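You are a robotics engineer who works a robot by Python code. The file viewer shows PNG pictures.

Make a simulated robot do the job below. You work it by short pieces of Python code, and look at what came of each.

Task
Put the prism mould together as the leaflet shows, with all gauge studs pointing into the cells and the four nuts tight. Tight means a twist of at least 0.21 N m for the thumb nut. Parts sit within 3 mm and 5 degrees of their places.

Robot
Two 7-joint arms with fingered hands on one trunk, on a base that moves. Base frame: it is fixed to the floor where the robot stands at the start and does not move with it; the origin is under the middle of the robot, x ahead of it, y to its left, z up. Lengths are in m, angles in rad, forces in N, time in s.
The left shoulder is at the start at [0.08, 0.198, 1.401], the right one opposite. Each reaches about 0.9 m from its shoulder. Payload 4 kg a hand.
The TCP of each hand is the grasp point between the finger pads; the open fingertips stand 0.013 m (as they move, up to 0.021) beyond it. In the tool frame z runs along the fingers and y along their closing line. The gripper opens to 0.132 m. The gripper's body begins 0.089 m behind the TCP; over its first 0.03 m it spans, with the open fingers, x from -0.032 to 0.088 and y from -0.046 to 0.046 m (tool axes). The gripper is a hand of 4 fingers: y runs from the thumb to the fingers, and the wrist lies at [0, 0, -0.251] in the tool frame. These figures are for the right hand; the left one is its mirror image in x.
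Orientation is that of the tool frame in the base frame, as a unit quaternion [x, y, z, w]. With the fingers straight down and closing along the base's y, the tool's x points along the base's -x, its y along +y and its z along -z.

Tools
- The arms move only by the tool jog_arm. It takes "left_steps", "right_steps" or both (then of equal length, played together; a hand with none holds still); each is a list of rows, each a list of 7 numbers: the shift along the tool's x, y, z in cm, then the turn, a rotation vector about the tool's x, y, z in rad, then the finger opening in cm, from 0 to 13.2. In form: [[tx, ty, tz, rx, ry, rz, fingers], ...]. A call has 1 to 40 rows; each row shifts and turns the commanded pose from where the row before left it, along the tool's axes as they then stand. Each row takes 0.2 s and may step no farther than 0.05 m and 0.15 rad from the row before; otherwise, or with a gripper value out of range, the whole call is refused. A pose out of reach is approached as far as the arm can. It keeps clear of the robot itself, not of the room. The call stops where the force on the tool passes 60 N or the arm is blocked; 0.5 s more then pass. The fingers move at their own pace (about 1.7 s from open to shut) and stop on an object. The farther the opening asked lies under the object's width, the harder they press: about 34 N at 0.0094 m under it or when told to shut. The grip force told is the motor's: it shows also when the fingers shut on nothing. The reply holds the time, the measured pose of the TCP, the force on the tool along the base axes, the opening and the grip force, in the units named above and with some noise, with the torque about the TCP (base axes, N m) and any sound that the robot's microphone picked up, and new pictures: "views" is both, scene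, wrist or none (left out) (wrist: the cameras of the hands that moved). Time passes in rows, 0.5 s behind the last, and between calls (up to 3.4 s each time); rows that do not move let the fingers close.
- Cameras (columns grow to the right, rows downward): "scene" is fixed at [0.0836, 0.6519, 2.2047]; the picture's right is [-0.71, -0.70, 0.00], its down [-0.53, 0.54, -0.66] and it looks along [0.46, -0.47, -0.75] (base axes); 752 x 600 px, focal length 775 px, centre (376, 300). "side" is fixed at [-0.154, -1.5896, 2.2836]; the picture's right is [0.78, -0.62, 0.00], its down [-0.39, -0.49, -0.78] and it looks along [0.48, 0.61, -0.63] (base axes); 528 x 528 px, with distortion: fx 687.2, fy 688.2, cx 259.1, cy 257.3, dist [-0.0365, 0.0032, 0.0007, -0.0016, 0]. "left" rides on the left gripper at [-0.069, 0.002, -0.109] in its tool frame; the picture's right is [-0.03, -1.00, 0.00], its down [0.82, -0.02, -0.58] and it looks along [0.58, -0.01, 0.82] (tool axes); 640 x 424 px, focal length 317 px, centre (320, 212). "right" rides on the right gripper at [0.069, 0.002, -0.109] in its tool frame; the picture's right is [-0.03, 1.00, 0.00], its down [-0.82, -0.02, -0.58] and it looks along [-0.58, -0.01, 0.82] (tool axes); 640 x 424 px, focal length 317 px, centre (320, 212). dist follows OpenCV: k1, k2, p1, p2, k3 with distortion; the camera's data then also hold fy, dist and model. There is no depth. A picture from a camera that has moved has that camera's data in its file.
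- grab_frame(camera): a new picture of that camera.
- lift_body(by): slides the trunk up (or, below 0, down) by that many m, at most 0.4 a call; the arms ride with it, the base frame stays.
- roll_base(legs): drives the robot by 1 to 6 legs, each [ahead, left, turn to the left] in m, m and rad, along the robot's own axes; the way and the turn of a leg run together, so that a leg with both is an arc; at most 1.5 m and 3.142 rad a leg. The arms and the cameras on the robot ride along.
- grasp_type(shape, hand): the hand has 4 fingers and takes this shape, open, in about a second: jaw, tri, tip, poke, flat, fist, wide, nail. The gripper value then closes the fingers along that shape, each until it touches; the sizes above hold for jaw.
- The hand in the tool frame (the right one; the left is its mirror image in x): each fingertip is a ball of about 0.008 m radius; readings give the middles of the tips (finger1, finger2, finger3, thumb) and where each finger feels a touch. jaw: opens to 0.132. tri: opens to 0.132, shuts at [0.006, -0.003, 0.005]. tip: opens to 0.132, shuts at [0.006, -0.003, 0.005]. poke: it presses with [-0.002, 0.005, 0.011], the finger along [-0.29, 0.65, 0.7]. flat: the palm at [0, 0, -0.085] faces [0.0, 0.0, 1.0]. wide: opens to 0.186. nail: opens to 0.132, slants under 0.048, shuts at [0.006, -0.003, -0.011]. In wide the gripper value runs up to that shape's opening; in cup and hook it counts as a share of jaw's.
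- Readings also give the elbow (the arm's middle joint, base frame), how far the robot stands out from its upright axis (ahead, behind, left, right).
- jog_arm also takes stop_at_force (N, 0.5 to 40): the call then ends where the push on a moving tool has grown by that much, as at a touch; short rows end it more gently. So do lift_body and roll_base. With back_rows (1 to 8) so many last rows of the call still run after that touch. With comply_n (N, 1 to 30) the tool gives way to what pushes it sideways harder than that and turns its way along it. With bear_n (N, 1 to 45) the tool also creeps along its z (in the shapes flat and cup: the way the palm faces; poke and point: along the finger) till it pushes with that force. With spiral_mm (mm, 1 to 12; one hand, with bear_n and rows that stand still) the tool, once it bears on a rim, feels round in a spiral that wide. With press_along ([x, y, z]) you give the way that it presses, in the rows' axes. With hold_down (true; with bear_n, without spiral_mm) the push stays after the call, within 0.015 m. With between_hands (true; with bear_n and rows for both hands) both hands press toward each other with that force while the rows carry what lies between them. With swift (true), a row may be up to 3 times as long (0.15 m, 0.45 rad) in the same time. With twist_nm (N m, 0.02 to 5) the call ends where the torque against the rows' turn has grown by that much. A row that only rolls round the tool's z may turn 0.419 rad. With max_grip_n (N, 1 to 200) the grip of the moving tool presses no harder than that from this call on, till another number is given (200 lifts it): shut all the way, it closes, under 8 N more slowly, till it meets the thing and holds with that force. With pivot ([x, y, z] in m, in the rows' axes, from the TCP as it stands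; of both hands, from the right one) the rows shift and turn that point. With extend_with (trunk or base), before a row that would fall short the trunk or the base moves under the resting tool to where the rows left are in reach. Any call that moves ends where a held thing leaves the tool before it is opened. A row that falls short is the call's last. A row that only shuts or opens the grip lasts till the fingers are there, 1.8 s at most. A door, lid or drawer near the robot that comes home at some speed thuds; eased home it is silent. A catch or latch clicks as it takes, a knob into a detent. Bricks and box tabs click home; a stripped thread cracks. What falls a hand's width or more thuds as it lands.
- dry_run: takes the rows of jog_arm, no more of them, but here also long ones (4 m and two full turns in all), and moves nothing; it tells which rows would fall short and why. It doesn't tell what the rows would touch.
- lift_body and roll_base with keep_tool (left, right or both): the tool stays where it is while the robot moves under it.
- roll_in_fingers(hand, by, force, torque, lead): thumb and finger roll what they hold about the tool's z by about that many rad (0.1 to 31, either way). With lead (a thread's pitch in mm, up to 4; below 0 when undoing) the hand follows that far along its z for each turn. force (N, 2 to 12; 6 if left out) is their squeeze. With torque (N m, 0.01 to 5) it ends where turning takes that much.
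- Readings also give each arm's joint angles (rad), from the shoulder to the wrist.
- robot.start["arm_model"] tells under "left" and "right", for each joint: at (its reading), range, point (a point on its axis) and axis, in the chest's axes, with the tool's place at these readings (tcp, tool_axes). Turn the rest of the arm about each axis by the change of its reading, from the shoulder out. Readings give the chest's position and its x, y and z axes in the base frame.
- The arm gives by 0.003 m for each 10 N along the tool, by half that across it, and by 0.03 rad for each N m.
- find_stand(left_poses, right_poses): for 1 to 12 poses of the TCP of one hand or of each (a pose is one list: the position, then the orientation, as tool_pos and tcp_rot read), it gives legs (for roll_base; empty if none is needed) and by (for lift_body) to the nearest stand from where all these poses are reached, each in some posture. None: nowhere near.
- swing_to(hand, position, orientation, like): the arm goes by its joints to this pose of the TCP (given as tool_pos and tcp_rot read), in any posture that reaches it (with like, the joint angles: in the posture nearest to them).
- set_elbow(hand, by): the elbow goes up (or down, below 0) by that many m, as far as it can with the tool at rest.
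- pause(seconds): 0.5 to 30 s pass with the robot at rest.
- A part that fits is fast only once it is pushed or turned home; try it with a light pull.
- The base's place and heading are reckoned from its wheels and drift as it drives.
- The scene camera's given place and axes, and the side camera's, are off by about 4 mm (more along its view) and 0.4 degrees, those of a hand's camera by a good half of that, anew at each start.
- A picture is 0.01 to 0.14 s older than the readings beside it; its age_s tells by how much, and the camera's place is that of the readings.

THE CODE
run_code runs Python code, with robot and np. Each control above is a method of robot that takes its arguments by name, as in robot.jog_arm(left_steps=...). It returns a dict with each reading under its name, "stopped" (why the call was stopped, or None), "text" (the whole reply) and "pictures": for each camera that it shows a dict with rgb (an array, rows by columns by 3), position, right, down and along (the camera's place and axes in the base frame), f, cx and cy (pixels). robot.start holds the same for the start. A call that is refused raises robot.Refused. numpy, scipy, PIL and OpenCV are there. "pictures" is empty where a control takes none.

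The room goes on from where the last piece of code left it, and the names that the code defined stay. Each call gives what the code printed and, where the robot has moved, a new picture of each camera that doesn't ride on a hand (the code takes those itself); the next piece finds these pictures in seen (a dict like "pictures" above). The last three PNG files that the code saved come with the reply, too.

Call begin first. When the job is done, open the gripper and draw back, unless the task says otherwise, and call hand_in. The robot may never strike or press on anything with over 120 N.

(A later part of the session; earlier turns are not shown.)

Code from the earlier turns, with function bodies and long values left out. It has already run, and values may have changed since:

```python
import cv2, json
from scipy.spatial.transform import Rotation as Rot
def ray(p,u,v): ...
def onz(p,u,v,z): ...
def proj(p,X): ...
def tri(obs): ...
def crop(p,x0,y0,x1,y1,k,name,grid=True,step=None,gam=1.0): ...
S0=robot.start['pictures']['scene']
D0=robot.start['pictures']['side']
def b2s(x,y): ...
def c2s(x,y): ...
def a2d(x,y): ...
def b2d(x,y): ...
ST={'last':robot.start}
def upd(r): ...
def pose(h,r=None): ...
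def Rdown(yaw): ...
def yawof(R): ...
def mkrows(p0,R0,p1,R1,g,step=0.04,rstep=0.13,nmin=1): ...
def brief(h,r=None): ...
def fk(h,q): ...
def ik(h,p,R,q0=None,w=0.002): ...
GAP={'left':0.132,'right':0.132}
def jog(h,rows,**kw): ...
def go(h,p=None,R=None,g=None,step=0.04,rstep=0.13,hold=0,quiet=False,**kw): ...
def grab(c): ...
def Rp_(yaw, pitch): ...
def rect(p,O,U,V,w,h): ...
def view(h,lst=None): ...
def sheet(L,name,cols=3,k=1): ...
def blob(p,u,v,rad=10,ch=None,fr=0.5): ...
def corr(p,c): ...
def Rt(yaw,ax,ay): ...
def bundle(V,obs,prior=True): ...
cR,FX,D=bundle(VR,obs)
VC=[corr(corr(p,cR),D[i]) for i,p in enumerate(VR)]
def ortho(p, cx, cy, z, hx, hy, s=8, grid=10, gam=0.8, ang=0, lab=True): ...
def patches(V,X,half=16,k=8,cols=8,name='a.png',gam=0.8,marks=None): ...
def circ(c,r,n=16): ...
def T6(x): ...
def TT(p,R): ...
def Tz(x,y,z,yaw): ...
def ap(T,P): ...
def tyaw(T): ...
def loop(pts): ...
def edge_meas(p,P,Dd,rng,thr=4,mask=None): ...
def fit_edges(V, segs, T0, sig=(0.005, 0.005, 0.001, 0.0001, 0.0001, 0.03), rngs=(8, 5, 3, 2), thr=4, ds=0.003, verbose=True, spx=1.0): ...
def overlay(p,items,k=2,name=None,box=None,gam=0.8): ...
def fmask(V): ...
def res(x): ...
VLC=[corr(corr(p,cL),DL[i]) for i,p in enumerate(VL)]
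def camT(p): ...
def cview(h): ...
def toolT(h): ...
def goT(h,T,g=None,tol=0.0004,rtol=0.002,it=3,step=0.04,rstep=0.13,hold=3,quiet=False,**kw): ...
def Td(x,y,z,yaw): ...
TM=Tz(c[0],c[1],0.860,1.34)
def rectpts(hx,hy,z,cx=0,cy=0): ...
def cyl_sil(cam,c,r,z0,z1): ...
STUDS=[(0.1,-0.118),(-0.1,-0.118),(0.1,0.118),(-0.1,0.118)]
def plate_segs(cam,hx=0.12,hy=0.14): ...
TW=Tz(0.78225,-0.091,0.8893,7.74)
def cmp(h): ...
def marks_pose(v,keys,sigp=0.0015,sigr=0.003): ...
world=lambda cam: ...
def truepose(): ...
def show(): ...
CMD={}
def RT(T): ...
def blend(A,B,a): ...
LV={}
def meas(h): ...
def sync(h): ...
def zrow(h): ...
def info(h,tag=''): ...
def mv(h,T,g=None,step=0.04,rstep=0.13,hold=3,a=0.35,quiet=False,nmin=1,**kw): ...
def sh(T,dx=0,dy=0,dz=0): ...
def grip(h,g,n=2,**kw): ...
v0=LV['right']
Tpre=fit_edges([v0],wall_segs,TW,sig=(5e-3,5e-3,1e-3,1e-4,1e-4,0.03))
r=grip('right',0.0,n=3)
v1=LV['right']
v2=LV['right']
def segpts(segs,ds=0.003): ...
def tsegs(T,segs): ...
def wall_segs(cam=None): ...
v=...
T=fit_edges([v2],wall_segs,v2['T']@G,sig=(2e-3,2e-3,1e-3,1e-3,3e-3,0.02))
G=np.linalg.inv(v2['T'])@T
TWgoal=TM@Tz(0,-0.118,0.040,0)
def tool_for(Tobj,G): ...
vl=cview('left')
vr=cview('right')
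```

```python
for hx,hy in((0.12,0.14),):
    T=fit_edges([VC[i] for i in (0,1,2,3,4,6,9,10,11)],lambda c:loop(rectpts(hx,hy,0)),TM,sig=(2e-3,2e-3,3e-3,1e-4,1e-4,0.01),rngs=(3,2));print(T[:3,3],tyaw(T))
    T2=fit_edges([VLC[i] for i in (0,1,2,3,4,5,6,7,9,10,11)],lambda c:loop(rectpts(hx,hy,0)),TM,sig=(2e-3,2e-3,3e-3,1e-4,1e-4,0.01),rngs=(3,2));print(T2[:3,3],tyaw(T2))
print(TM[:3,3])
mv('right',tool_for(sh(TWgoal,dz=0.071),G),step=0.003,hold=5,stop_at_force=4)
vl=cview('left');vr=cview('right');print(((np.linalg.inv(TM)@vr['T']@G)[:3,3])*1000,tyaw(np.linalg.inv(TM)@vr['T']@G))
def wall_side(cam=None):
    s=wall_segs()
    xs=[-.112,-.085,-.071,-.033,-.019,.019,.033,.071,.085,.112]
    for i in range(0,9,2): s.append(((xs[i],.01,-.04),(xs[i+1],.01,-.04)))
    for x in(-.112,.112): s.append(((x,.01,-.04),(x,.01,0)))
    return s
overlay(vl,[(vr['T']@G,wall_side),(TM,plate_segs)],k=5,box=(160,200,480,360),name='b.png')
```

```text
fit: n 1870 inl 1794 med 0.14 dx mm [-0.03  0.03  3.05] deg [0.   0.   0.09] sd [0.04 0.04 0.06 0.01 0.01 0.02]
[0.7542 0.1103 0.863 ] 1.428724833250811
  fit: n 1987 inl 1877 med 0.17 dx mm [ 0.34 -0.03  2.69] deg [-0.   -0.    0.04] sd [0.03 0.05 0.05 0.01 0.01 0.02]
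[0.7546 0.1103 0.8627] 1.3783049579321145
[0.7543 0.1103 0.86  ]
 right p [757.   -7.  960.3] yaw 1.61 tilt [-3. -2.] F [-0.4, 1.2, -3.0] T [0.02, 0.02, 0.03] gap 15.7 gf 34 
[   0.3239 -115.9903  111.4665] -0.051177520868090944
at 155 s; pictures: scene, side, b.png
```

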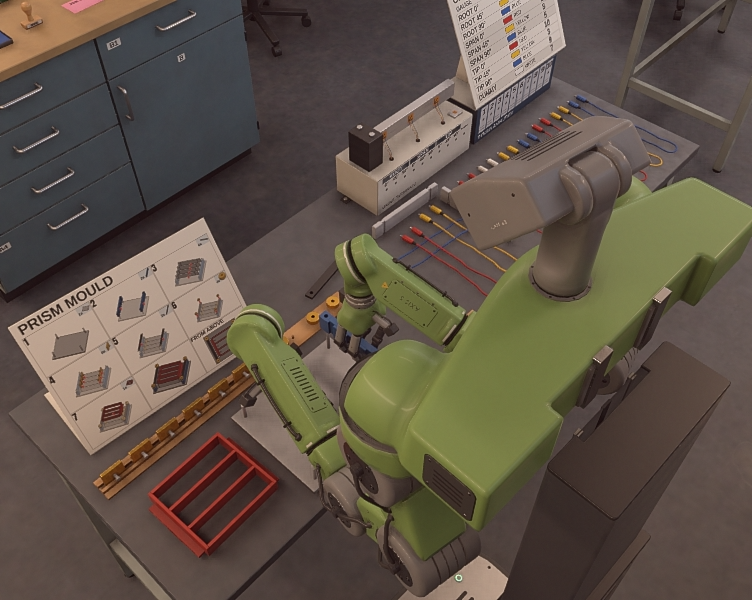

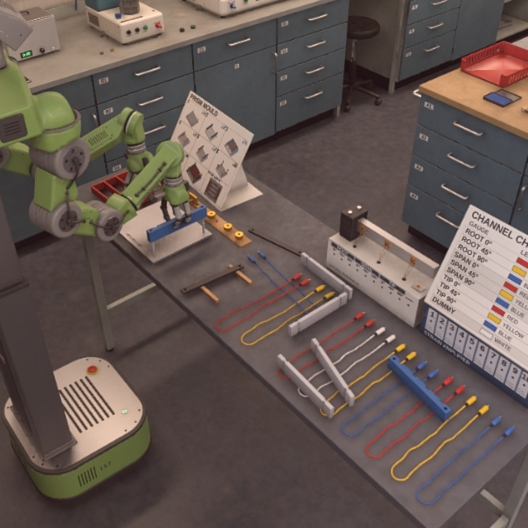

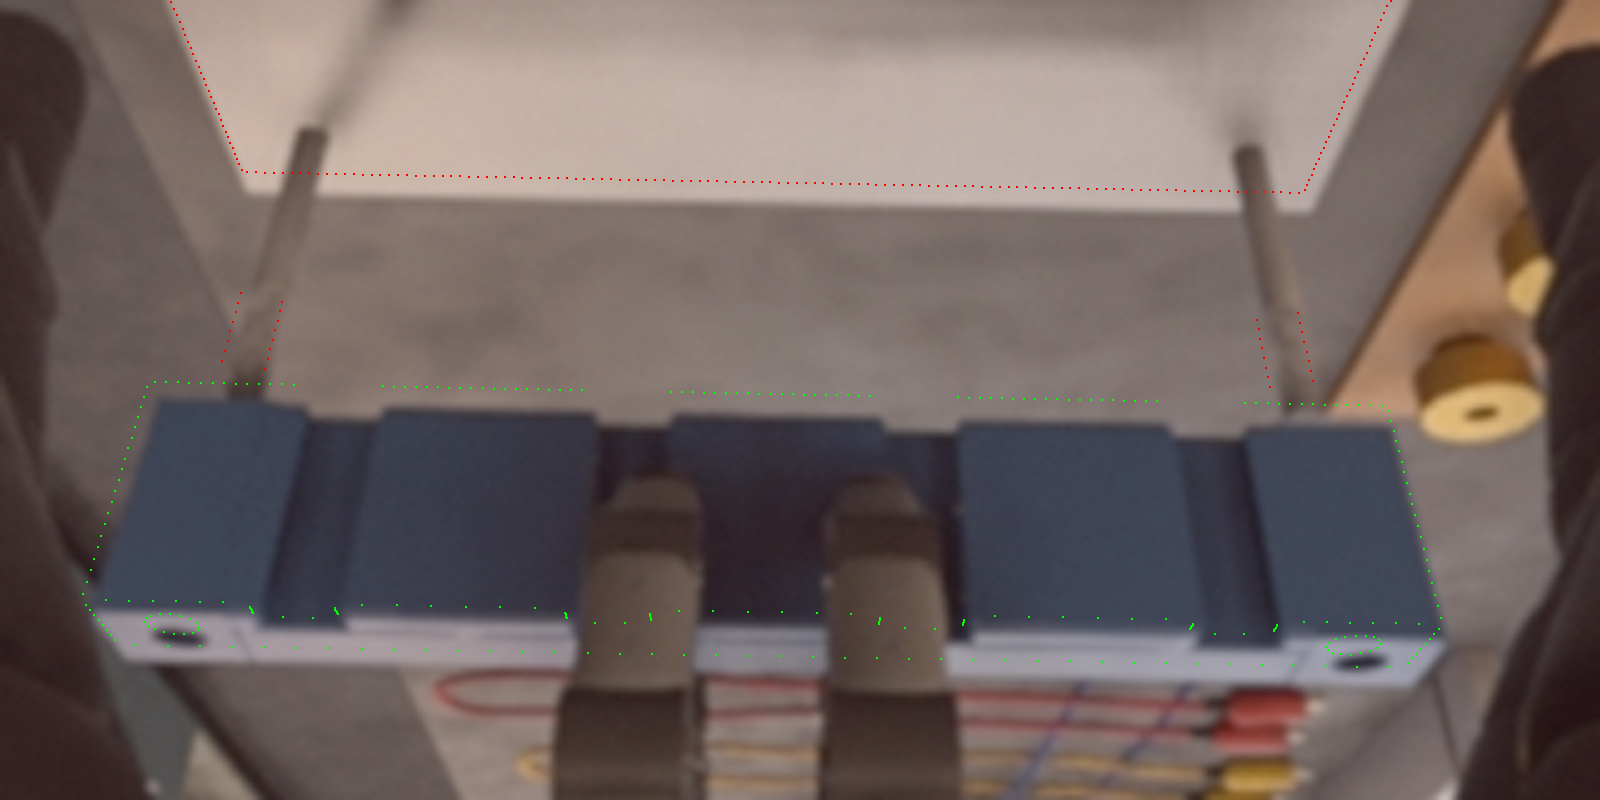

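```python
TM=Tz(0.75425,0.1103,0.863,1.40);TM0=TM.copy()
FXM={k:ap(np.linalg.inv(TM),X) for k,X in FX.items()}
MARKS=['n1','n2','n3','n4','b2a']
def plate_segs(cam,hx=0.12,hy=0.14):
    s=[]
    if cam[0]<hx: s.append(((hx,-hy,0),(hx,hy,0)))
    if cam[0]>-hx: s.append(((-hx,-hy,0),(-hx,hy,0)))
    if cam[1]<hy: s.append(((-hx,hy,0),(hx,hy,0)))
    if cam[1]>-hy: s.append(((-hx,-hy,0),(hx,-hy,0)))
    return s
def stud_segs(cam):
    s=[]
    for c in STUDS: s+=cyl_sil(cam,c,0.0038,0.048,0.060)
    return s
def fit2(V,segs,T0,sig,pts=(),rngs=(6,4,2.5,2),thr=4,ds=0.003,verbose=True,spx=1.0,ppx=0.25,piv=None):
    x=np.zeros(6);sig=np.array(sig);Pv=np.eye(4)
    if piv is not None: Pv[:3,3]=ap(np.linalg.inv(T0),piv)
    Pi=np.linalg.inv(Pv);TX=lambda x:T0@Pv@T6(x)@Pi
    for rng in rngs:
        T=TX(x);M=[];Q=[]
        for p in V:
            sg=segs(ap(np.linalg.inv(T),p['position'])) if callable(segs) else segs
            P,Dd=segpts(sg,ds)
            if len(P):
                q,n,ok=edge_meas(p,ap(T,P),Dd@T[:3,:3].T,rng,thr)
                if ok.any():M.append((p,P[ok],q[ok],n[ok],np.full(ok.sum(),spx)))
            for X in pts:
                if (ap(T,X)-p['position'])@p['along']<0.03: continue
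                u,w=proj(p,ap(T,X))[0]
                if not(12<u<628 and 12<w<412):continue
                if p.get('mask') is not None and p['mask'][int(w),int(u)]: continue
                b=blob(p,u,w,rad=10,fr=0.6)
                if b and np.hypot(b[0]-u,b[1]-w)<rng+1 and 1.8<b[2]<9:
                    M.append((p,np.array([X,X]),np.array([b[:2],b[:2]]),np.eye(2),np.full(2,ppx)));Q.append(1)
        def f(x):
            T=TX(x);return np.concatenate([((proj(p,ap(T,P))-q)*n).sum(1) for p,P,q,n,_ in M])
        sp=np.concatenate([m[4] for m in M])
        for it in range(8):
            e=f(x);J=np.stack([(f(x+np.eye(6)[i]*1e-5)-e)/1e-5 for i in range(6)],1)
            sc=max(0.4,rng/4)*(3 if it<2 else 1);w=1/(1+(e/sc)**2)/sp**2
            H=J.T@(J*w[:,None])+np.diag(1/sig**2);x=x-np.linalg.solve(H,J.T@(w*e)+x/sig**2)
    e=f(x)
    if verbose: print('  fit: n',len(e),'pts',len(Q),'inl',int((abs(e)<0.7).sum()),'med %.2f'%np.median(abs(e)),'dx mm',(x[:3]*1000).round(2),'deg',np.degrees(x[3:]).round(2),'sd',(np.sqrt(np.diag(np.linalg.inv(H)))*[1e3,1e3,1e3,57.3,57.3,57.3]).round(2))
    return TX(x)
def mkmask(v,polys):
    m=np.zeros((424,640),np.uint8)
    for P in polys: cv2.fillPoly(m,[np.array(P,np.int32)],1)
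    return m>0
def hull_mask(v,T,lo,hi,grow=3):
    C=np.array([[x,y,z] for x in np.linspace(lo[0],hi[0],12) for y in np.linspace(lo[1],hi[1],3) for z in(lo[2],hi[2])]);C=ap(T,C);C=C[(C-v['position'])@v['along']>0.02]
    m=np.zeros((424,640),np.uint8)
    if len(C)>2: cv2.fillConvexPoly(m,cv2.convexHull(np.clip(proj(v,C),-3000,3000).astype(np.int32)),1)
    return cv2.dilate(m,np.ones((2*grow+1,)*2,np.uint8))>0
FMASK_closed=mkmask(None,[[(0,424),(0,380),(100,195),(140,180),(165,178),(215,140),(290,118),(300,175),(270,210),(300,205),(300,245),(262,275),(230,320),(230,424)],[(640,424),(640,370),(560,195),(530,165),(485,162),(445,122),(350,115),(345,170),(390,190),(350,200),(350,240),(390,265),(428,315),(428,424)]])
def locate(v,T0,mask=None,sig=(1e-3,1e-3,7e-4,1.5e-3,1.5e-3,3e-3),segs=plate_segs,**kw):
    w=dict(v);w['mask']=mask
    return fit2([w],segs,T0,sig,pts=[FXM[k] for k in MARKS],piv=v['position'],**kw)
def rel(A,B):
    E=np.linalg.inv(A)@B;return (E[:3,3]*1000).round(2),np.degrees(RT(E).as_rotvec()).round(2)
mk=FMASK_closed|hull_mask(vr,vr['T']@G,(-.112,-.01,-.04),(.112,.01,0))
Tm=locate(vr,TM,mk);print('right view: wall in mould',rel(Tm,vr['T']@G))
Tml=locate(vl,TM);Twl=fit2([vl],wall_segs,Tml@np.linalg.inv(Tm)@vr['T']@G,(2e-3,1e-3,2e-3,1e-3,1e-2,3e-3));print('left view',rel(Tml,Twl))
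overlay(vr,[(vr['T']@G,wall_segs),(Tm,plate_segs),(Tm,sum([loop(circ(FXM[k],.0035)) for k in MARKS],[]))],name='a.png')
overlay(vl,[(Twl,wall_side),(Tml,plate_segs),(Tml,stud_segs)],k=5,box=(160,200,480,360),name='b.png')
```

```text
fit: n 30 pts 3 inl 30 med 0.07 dx mm [ 0.4   0.82 -0.45] deg [0.07 0.05 0.01] sd [0.5  0.33 0.45 0.06 0.07 0.05]
right view: wall in mould (array([  -0.1 , -116.95,  108.97]), array([-0.26, -0.09, -0.12]))
  fit: n 232 pts 1 inl 232 med 0.06 dx mm [ 1.17 -1.54  0.94] deg [-0.09 -0.05  0.02] sd [0.35 0.45 0.2  0.06 0.06 0.05]
  fit: n 157 pts 0 inl 144 med 0.25 dx mm [0.23 0.47 0.07] deg [-0.01 -0.1  -0.01] sd [0.16 0.45 0.15 0.06 0.08 0.16]
left view (array([   0.12, -116.48,  109.03]), array([-0.27, -0.19, -0.13]))
at 155 s; pictures: a.png, b.png
```

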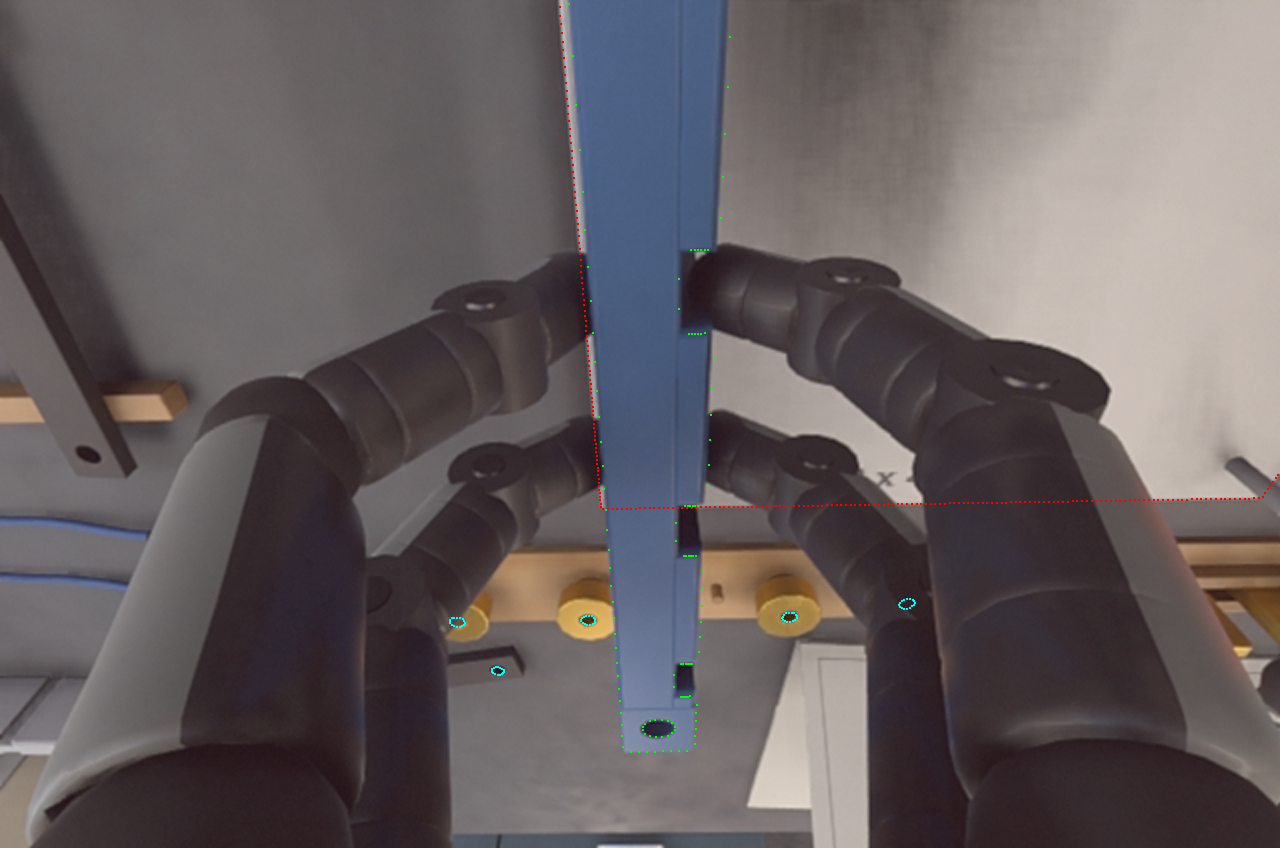

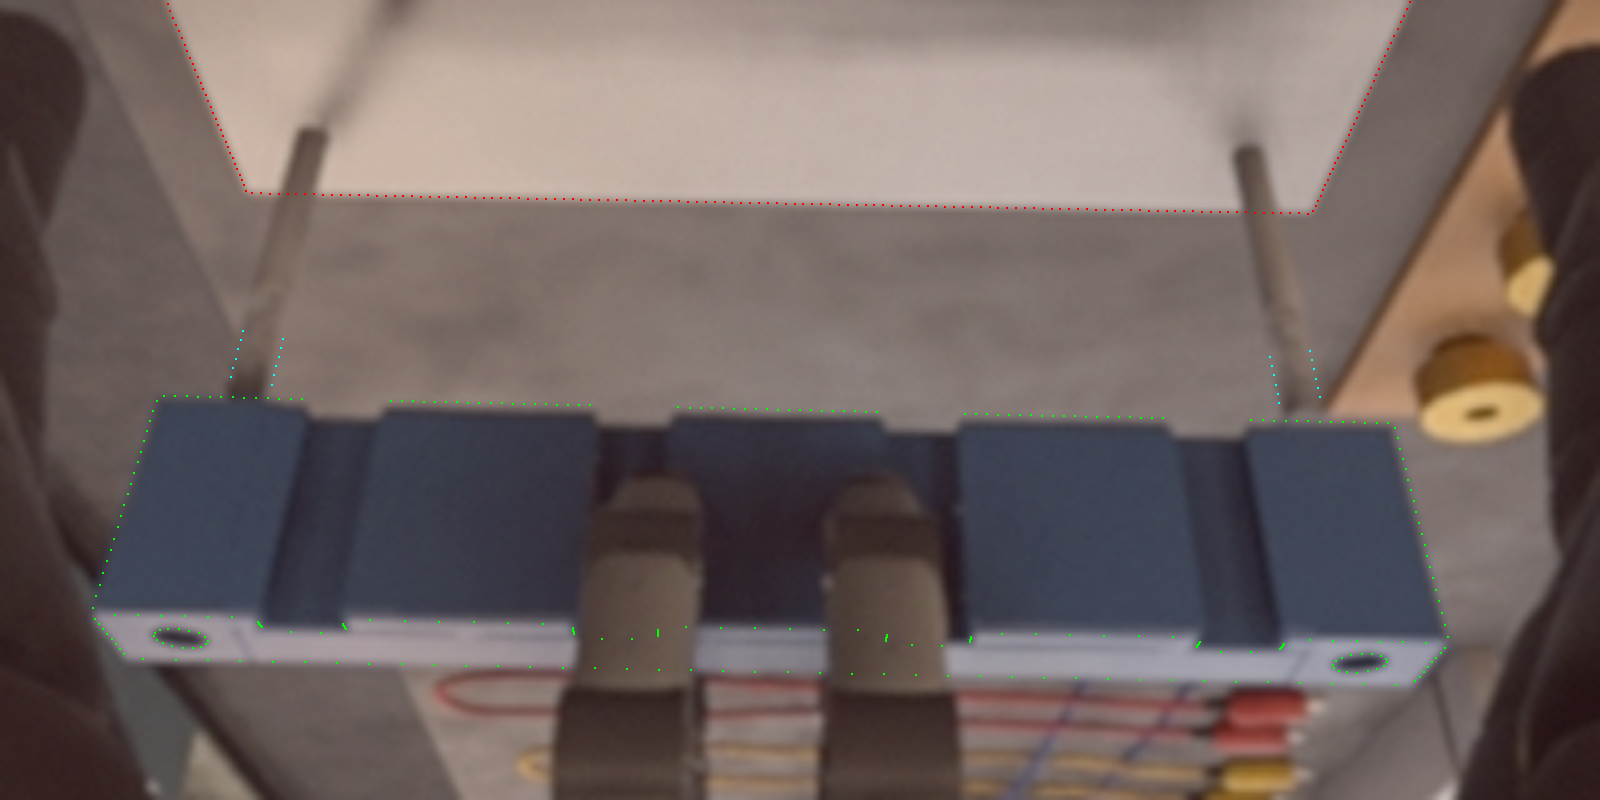

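```python
def objM(h,G,maskf,verbose=False,**kw):
    v=LV[h];Tm=locate(v,TM,maskf(v),verbose=verbose,**kw);return np.linalg.inv(Tm)@v['T']@G,Tm
def aim(h,G,E,goal):
    # command that takes the held object from E (measured, mould frame) to goal (mould frame)
    return CMD[h]@G@np.linalg.inv(E)@goal@np.linalg.inv(G)
def pe(E,tag=''): print(tag,(E[:3,3]*1000).round(2),np.degrees(RT(E).as_rotvec()).round(2))
wmask=lambda v: FMASK_closed|hull_mask(v,v['T']@G,(-.112,-.01,-.04),(.112,.01,0))
E,_=objM('right',G,wmask);pe(E)
mv('right',aim('right',G,E,Tz(0,-0.118,0.1035,0)),step=0.003,a=0,stop_at_force=4)
E,_=objM('right',G,wmask);pe(E)
```

```text
[  -0.14 -116.96  109.  ] [-0.26 -0.09 -0.12]
 right p [756.6  -8.6 954.5] yaw 1.60 tilt [-3.  7.] F [-0.2, 0.7, -4.4] T [0.0, 0.03, -0.01] gap 15.7 gf 34 
 [  -0.37 -117.96  102.79] [ 0.39 -0.07 -0.14]
at 157 s; pictures: scene, side
```

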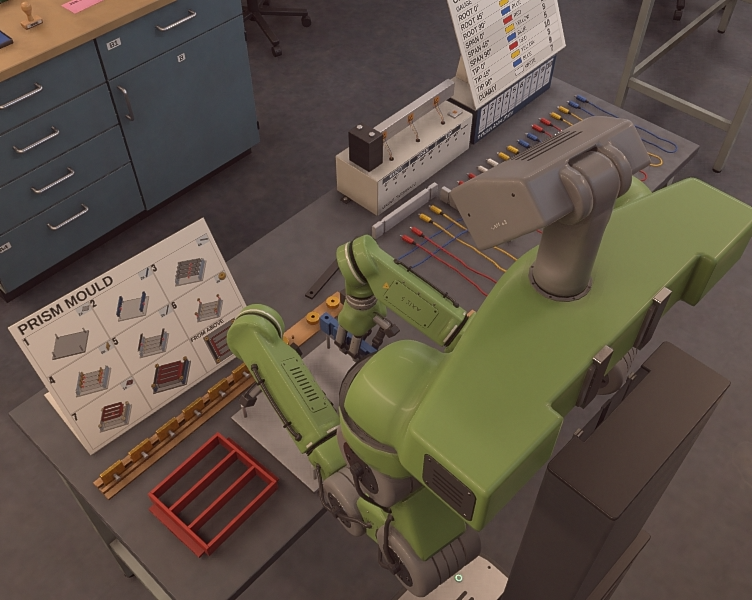

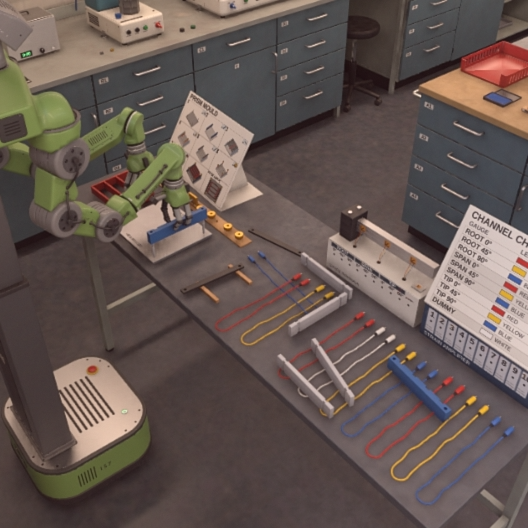

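```python
def aim(h,G,E,goal,kt=0.0,ky=1.0):
    C=CMD[h];O=C@G;N=O@np.linalg.inv(E)@goal
    rv=(RT(N)*RT(O).inv()).as_rotvec()*[kt,kt,ky]
    return TT(N[:3,3],Rot.from_rotvec(rv)*RT(O))@np.linalg.inv(G)
mv('right',aim('right',G,E,Tz(0,-0.118,0.090,0),kt=0.6,ky=0.5),step=0.002,a=0,stop_at_force=6)
E,_=objM('right',G,wmask);pe(E);print(ST['last'].get('right_mean force'))
```

```text
right p [755.8  -8.8 941.1] yaw 1.71 tilt [-6. -2.] F [-0.7, 3.1, -4.2] T [0.07, 0.03, 0.01] gap 15.7 gf 34 
 [  -0.16 -118.4    89.87] [-0.18  0.05 -0.06]
[-0.41, 1.94, -3.92]
at 159 s; pictures: scene, side
```

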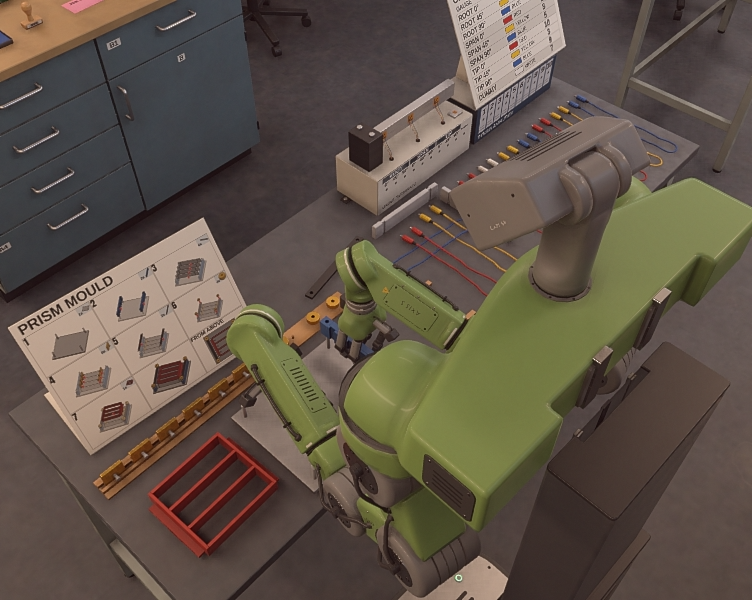

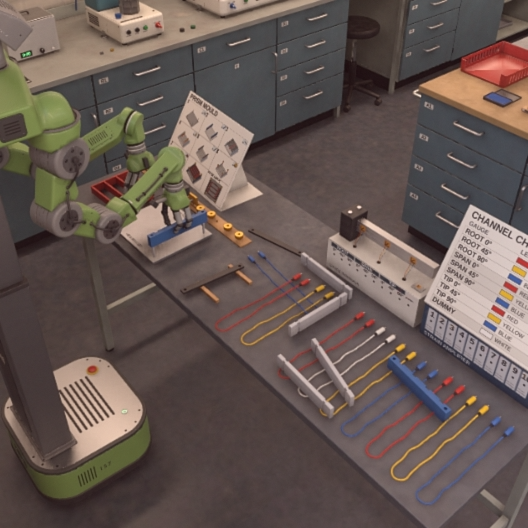

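```python
def mf(h): return np.array(ST['last'].get(h+'_mean force',ST['last'][h+'_ft_force']))
def slide(h,dist,chunk=0.012,fmax=8,step=0.002,k=0.00015):
    done=0
    while done<dist-1e-6:
        d=min(chunk,dist-done);F=mf(h);c=np.clip(F[:2]*k,-0.0008,0.0008)*(np.abs(F[:2])>0.8)
        r=mv(h,sh(CMD[h],c[0],c[1],-d),step=step,a=0,stop_at_force=fmax);done+=d
        if r['stopped']: return True
    return False
st=slide('right',0.056)
E,_=objM('right',G,wmask);pe(E);print(mf('right'))
vl=cview('left');Tml=locate(vl,TM);overlay(vl,[(Tml@E,wall_side),(Tml,plate_segs),(Tml,stud_segs)],k=5,box=(160,200,480,360),name='b.png')
```

```text
right p [758.   -9.2 929.9] yaw 1.75 tilt [-4. -2.] F [-2.4, 3.2, -3.2] T [0.08, 0.04, -0.02] gap 15.7 gf 35 
 right p [758.   -8.4 917.8] yaw 1.78 tilt [-4. -4.] F [-0.4, 0.1, -3.6] T [0.0, 0.04, -0.03] gap 15.3 gf 34 
 right p [756.4  -8.2 906.2] yaw 1.67 tilt [-3. -5.] F [0.1, -0.8, -4.6] T [0.03, 0.03, 0.0] gap 15.3 gf 34 
 right p [757.8  -7.9 894.5] yaw 1.68 tilt [-5. -4.] F [-0.6, 0.0, -2.7] T [-0.03, 0.02, -0.01] gap 15.3 gf 34 
  >> stopped in row 5 (right hand): the force on the tool changed by as much as was asked; the commanded pose now lies on the row's line, as far along as the tool got
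 right p [757.7  -8.1 892.1] yaw 1.73 tilt [-7. -3.] F [-1.3, 1.1, -3.1] T [0.0, 0.05, 0.0] gap 15.4 gf 34 stopped in row 5 (right hand): the force on the tool changed by as much as was asked; the commanded pose now lies on the row's line, as far along as the tool got
 [   0.54 -117.95   40.36] [-0.19  0.12 -0.08]
[-1.3  1.1 -3.1]
  fit: n 166 pts 1 inl 148 med 0.07 dx mm [ 0.93 -0.78  0.98] deg [-0.08 -0.1  -0.02] sd [0.39 0.65 0.2  0.06 0.07 0.05]
at 169 s; pictures: scene, side, b.png
```

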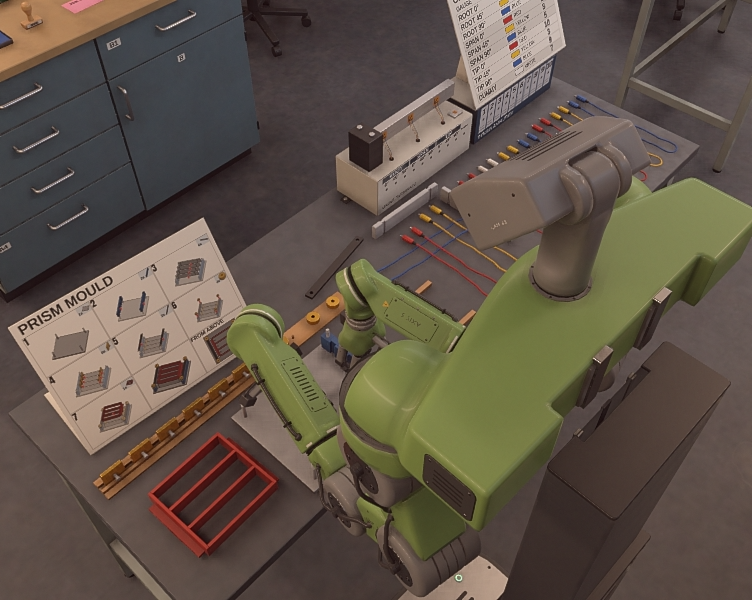

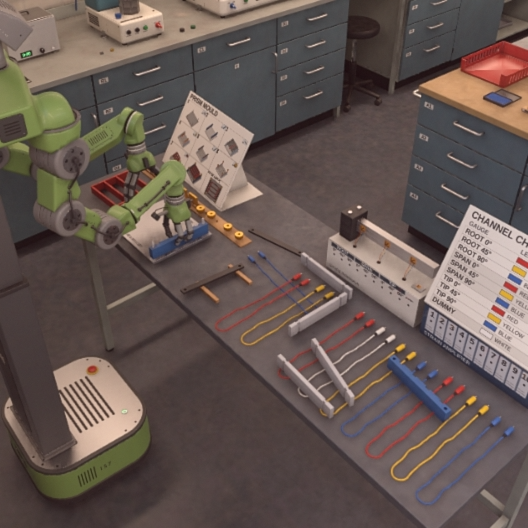

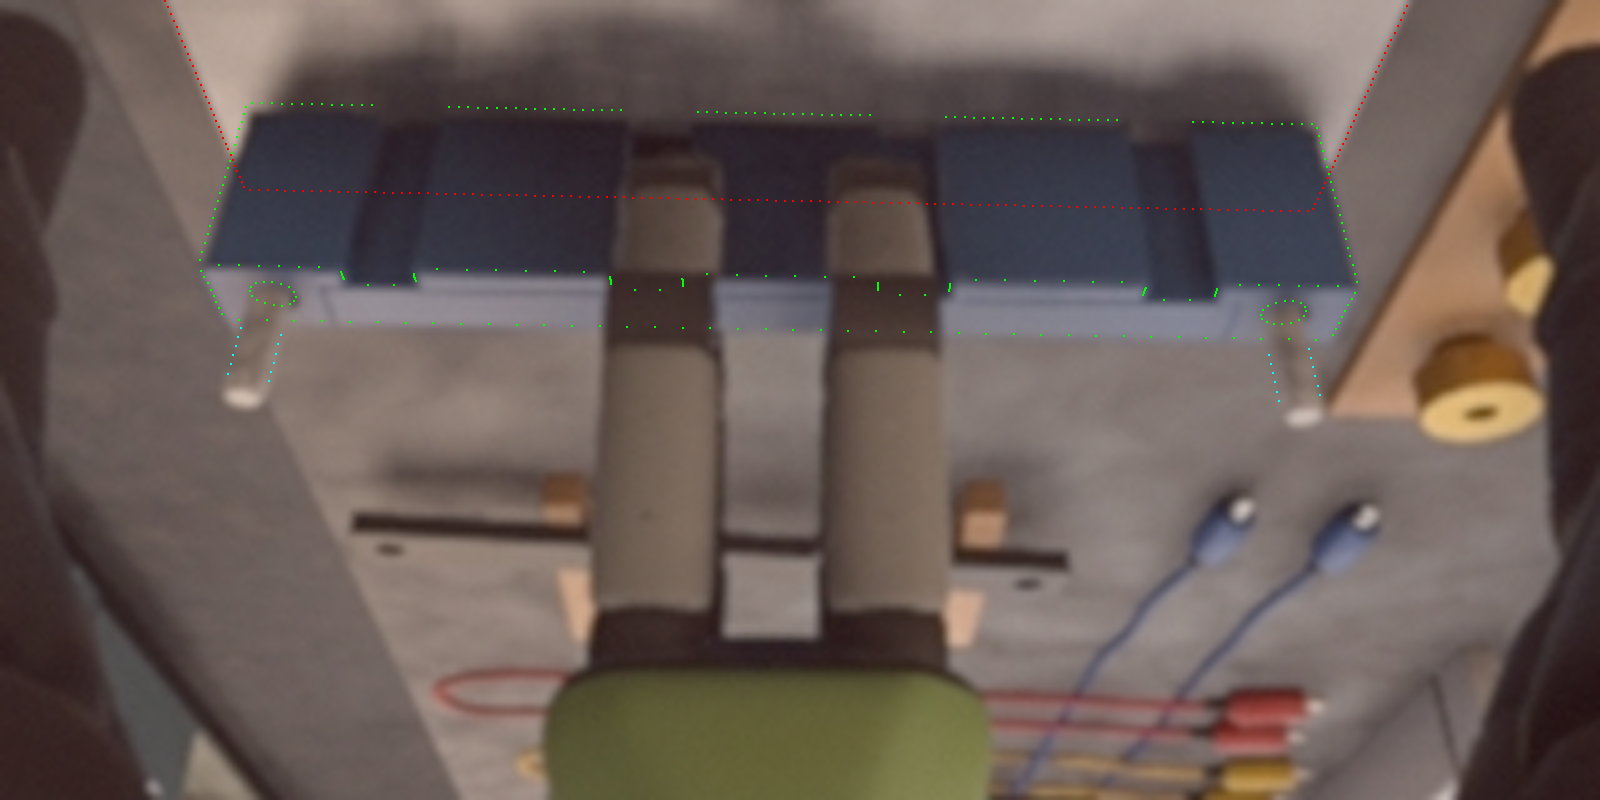

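```python
mv('right',sh(CMD['right'],dz=-0.002),a=0,hold=4);print(mf('right'))
grip('right',0.045,n=2)
mv('right',sh(CMD['right'],dz=0.10),step=0.02)
v=LV['right'];Tm=locate(v,TM);Tw=fit2([v],wall_segs,Tm@Tz(0,-.118,.038,0),(1e-3,1e-3,2e-3,1e-4,1e-3,3e-3));pe(np.linalg.inv(Tm)@Tw)
overlay(v,[(Tw,wall_segs),(Tm,plate_segs),(Tm,stud_segs)],name='a.png')
mv('right',Td(0.74,-0.10,1.05,0),g=0.10)
mv('left',Td(0.74,0.30,1.07,100))
```

```text
right p [757.7  -8.3 892. ] yaw 1.78 tilt [-6. -4.] F [-0.6, 2.1, 0.4] T [0.02, 0.09, -0.01] gap 15.4 gf 34 
[-1.24  1.19  0.9 ]
grip right p [757.8  -9.3 892.8] yaw 1.68 tilt [-5. -4.] F [0.7, 0.6, 0.8] T [-0.02, -0.01, 0.0] gap 45.6 gf 0 
 right p [756.   -9.3 989.7] yaw 1.73 tilt [-5. -3.] F [0.6, -0.4, 0.8] T [0.02, -0.03, 0.01] gap 45.6 gf 0 
  fit: n 119 pts 4 inl 107 med 0.09 dx mm [ 0.27 -0.1   0.86] deg [ 0.09 -0.03  0.01] sd [0.39 0.29 0.35 0.05 0.07 0.04]
  fit: n 117 pts 0 inl 105 med 0.16 dx mm [ 1.   -0.83  2.02] deg [ 0.   -0.   -0.01] sd [0.22 0.09 0.45 0.01 0.06 0.08]
 [   1.   -118.83   40.02] [ 0.   -0.   -0.01]
 right p [ 739.  -100.8 1050. ] yaw 0.48 tilt [3. 2.] F [-0.3, -0.3, 0.8] T [-0.01, 0.01, -0.01] gap 98.2 gf 0 
 left p [ 738.7  299.  1068.9] yaw 100.08 tilt [9. 6.] F [0.8, 0.5, 0.5] T [0.0, -0.03, 0.0] gap 131.7 gf 0
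at 177 s; pictures: scene, side, a.png
```

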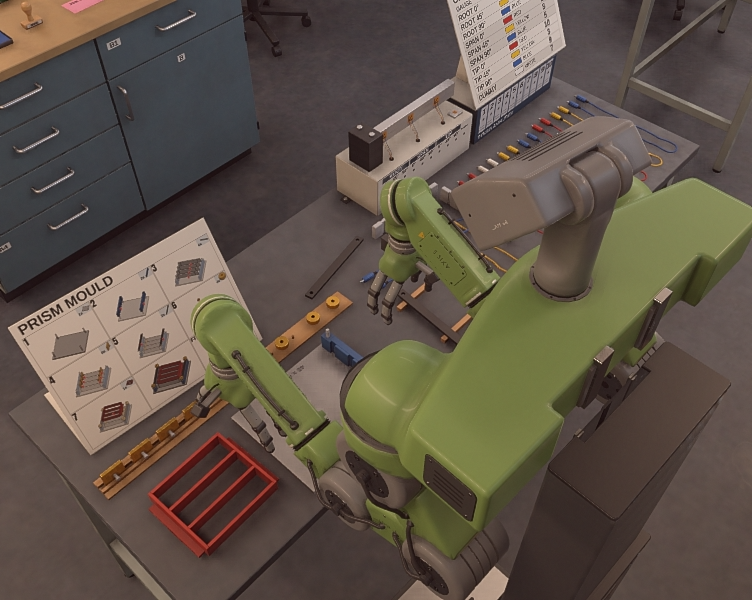

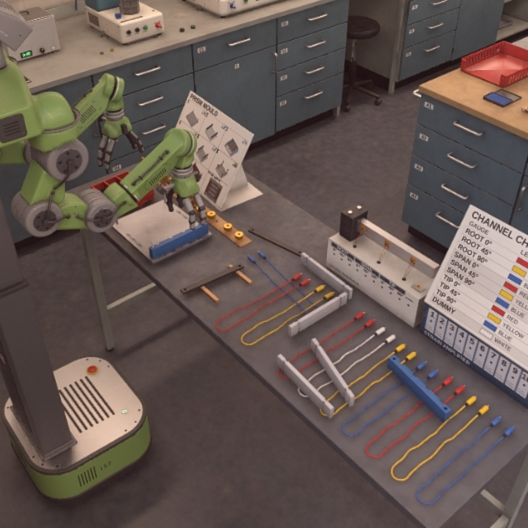

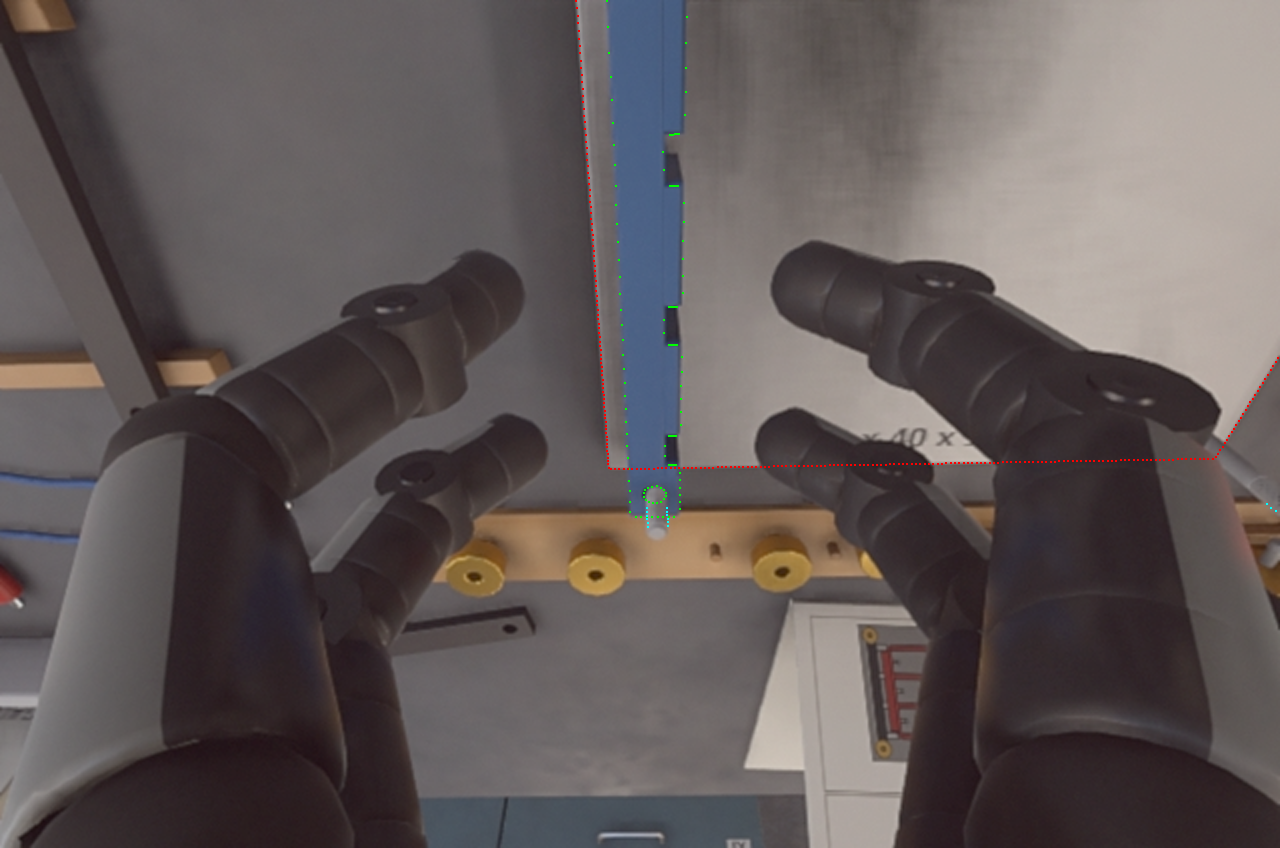

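```python
print('corner',onz(S0,698,146,0.855),onz(S0,10,413,0.855),'legs',onz(D0,108,348,0),onz(S0,662,185,0.80))
def base(): return np.array(ST['last']['robot x, y, heading'])
def drive(x,y,hd=0.0):
    b=base();c,s=np.cos(b[2]),np.sin(b[2]);d=np.array([x,y])-b[:2]
    r=upd(robot.roll_base(legs=[[float(c*d[0]+s*d[1]),float(-s*d[0]+c*d[1]),float(hd-b[2])]]))
    extra=[l for l in r['text'].split('\n') if not any(l.startswith(s) for s in ('t:','left_','right_','trunk travel','robot x','stands out','chest ','left joints allow','right joints allow'))]
    print('drive',base(),r['stopped'],extra)
    upd(robot.pause(seconds=2.0));sync('right');sync('left');info('right');info('left')
drive(0.32,-0.70)
mv('right',Td(0.88,-0.96,1.02,83),g=0.06,hold=5)
crop(LV['right'],0,0,640,424,2,'a.png')
```

```text
corner [ 0.6652 -1.2293  0.855 ] [1.2295 0.5543 0.855 ] legs [0.651  0.5206 0.    ] [ 0.6726 -1.0795  0.8   ]
drive [ 0.3454 -0.6954  0.028 ] None []
 right p [ 784.6 -876.9 1048.3] yaw 2.74 tilt [3. 2.] F [-0.8, 0.1, -0.8] T [-0.01, 0.0, 0.04] gap 98.2 gf 0 
 left p [ 770.5 -478.7 1069.2] yaw 102.41 tilt [7. 5.] F [-0.8, 0.2, -0.2] T [-0.01, 0.01, -0.03] gap 131.7 gf 0 
 right p [ 880.3 -961.3 1019.6] yaw 83.01 tilt [ 1. -4.] F [-0.1, 1.0, 0.2] T [0.02, 0.02, 0.0] gap 59.6 gf 0
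at 188 s; pictures: scene, side, a.png
```

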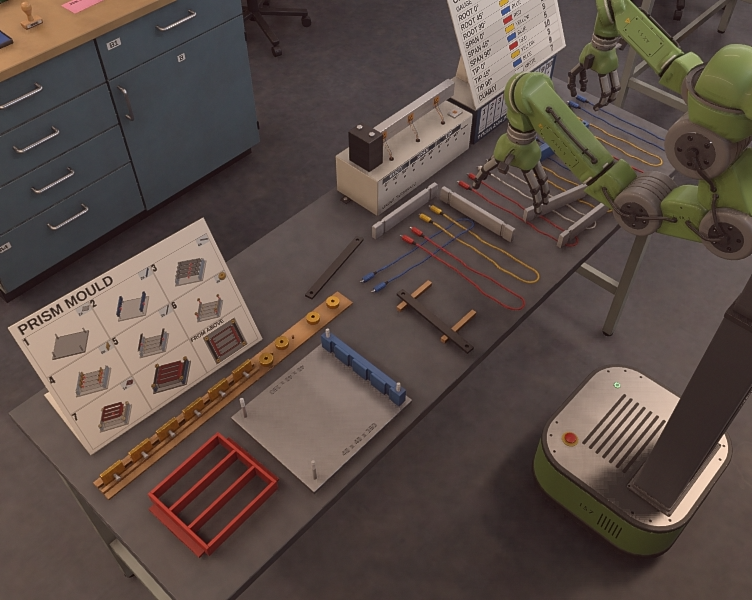

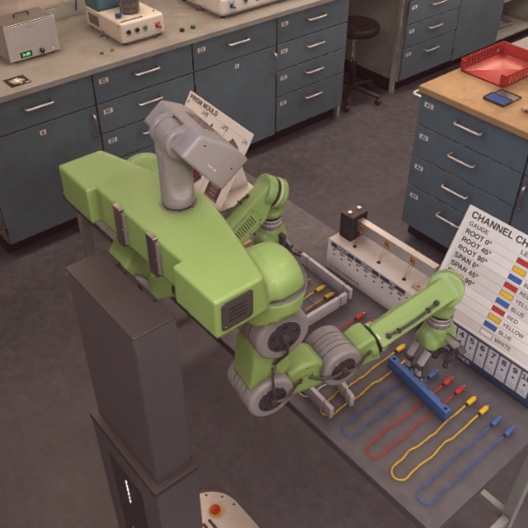

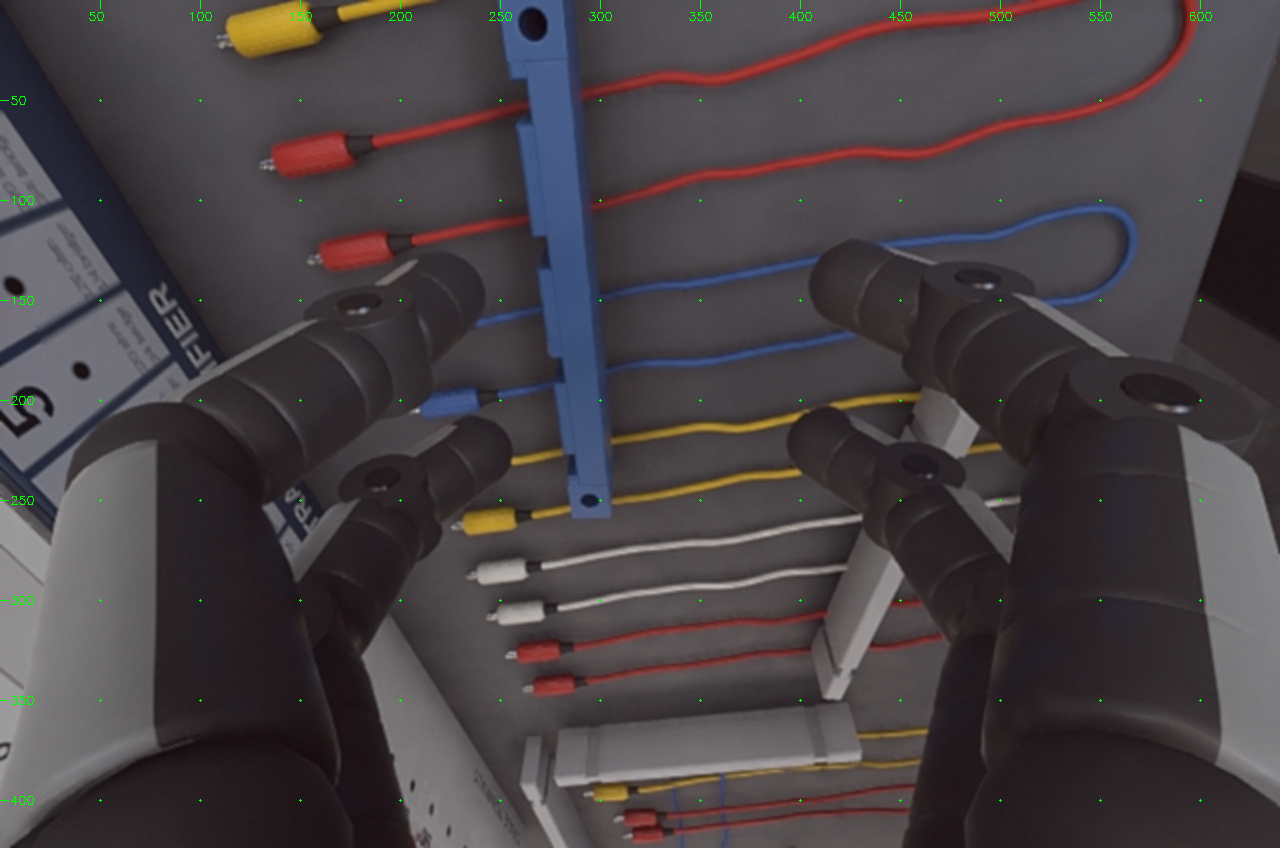

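```python
v=LV['right'];a=blob(v,267,12,rad=11) or (267,12);b=blob(v,295,250,rad=7)
print(a,b)
for z in(0.885,0.8893,0.893):
    A=onz(v,a[0],a[1],z);B=onz(v,b[0],b[1],z);print(z,A,B,np.linalg.norm(A-B))
A=onz(v,a[0],a[1],0.8893);B=onz(v,b[0],b[1],0.8893);c=(A+B)/2
TW2=Tz(*c,np.degrees(np.arctan2(*(A-B)[[1,0]])))
TW2=fit2([v],wall_segs,TW2,(3e-3,3e-3,2e-3,1e-3,3e-3,0.02));print(TW2[:3,3],tyaw(TW2))
def over(T,z,dyaw=0): return Td(T[0,3],T[1,3],z,tyaw(T)+dyaw)
mv('right',over(TW2,0.96,180),g=0.05)
mv('right',over(TW2,0.915,180))
v=LV['right'];TW2=fit2([v],wall_segs,TW2,(3e-3,3e-3,1e-3,1e-3,3e-3,0.02));print(TW2[:3,3],tyaw(TW2));pe(np.linalg.inv(v['T'])@TW2)
overlay(v,[(TW2,wall_segs)],name='a.png')
```

```text
(266.628181811736, 12.062655988541932, np.float64(7.645562532768285)) (294.90783935849726, 250.31750620237463, np.float64(3.746063233306495))
0.885 [ 0.908  -1.0203  0.885 ] [ 0.9299 -0.8181  0.885 ] 0.20335682560191645
0.8893 [ 0.9074 -1.0204  0.8893] [ 0.9288 -0.8219  0.8893] 0.1997015010054573
0.893 [ 0.9068 -1.0206  0.893 ] [ 0.928  -0.8251  0.893 ] 0.1965562217015273
  fit: n 162 pts 0 inl 131 med 0.30 dx mm [-0.09  0.26 -0.63] deg [-0.    0.05 -0.01] sd [0.19 0.12 0.48 0.06 0.16 0.08]
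[ 0.9184 -0.9211  0.8887] -96.17421267070519
 right p [ 917.9 -921.9  960. ] yaw 83.94 tilt [0. 1.] F [-0.2, 0.3, -0.2] T [0.03, 0.02, 0.01] gap 48.8 gf 0 
 right p [ 919.7 -918.9  915.1] yaw 83.94 tilt [1. 2.] F [0.1, 0.4, -0.4] T [-0.01, -0.01, -0.02] gap 49.0 gf 0 
  fit: n 119 pts 0 inl 77 med 0.33 dx mm [-0.49 -0.92  0.55] deg [-0.    0.17 -0.12] sd [0.22 0.08 0.39 0.06 0.15 0.08]
[ 0.9175 -0.9205  0.8892] -96.29255363033883
 [ 1.87  1.51 26.1 ] [-180.     -0.37   -0.18]
at 190 s; pictures: scene, side, a.png
```

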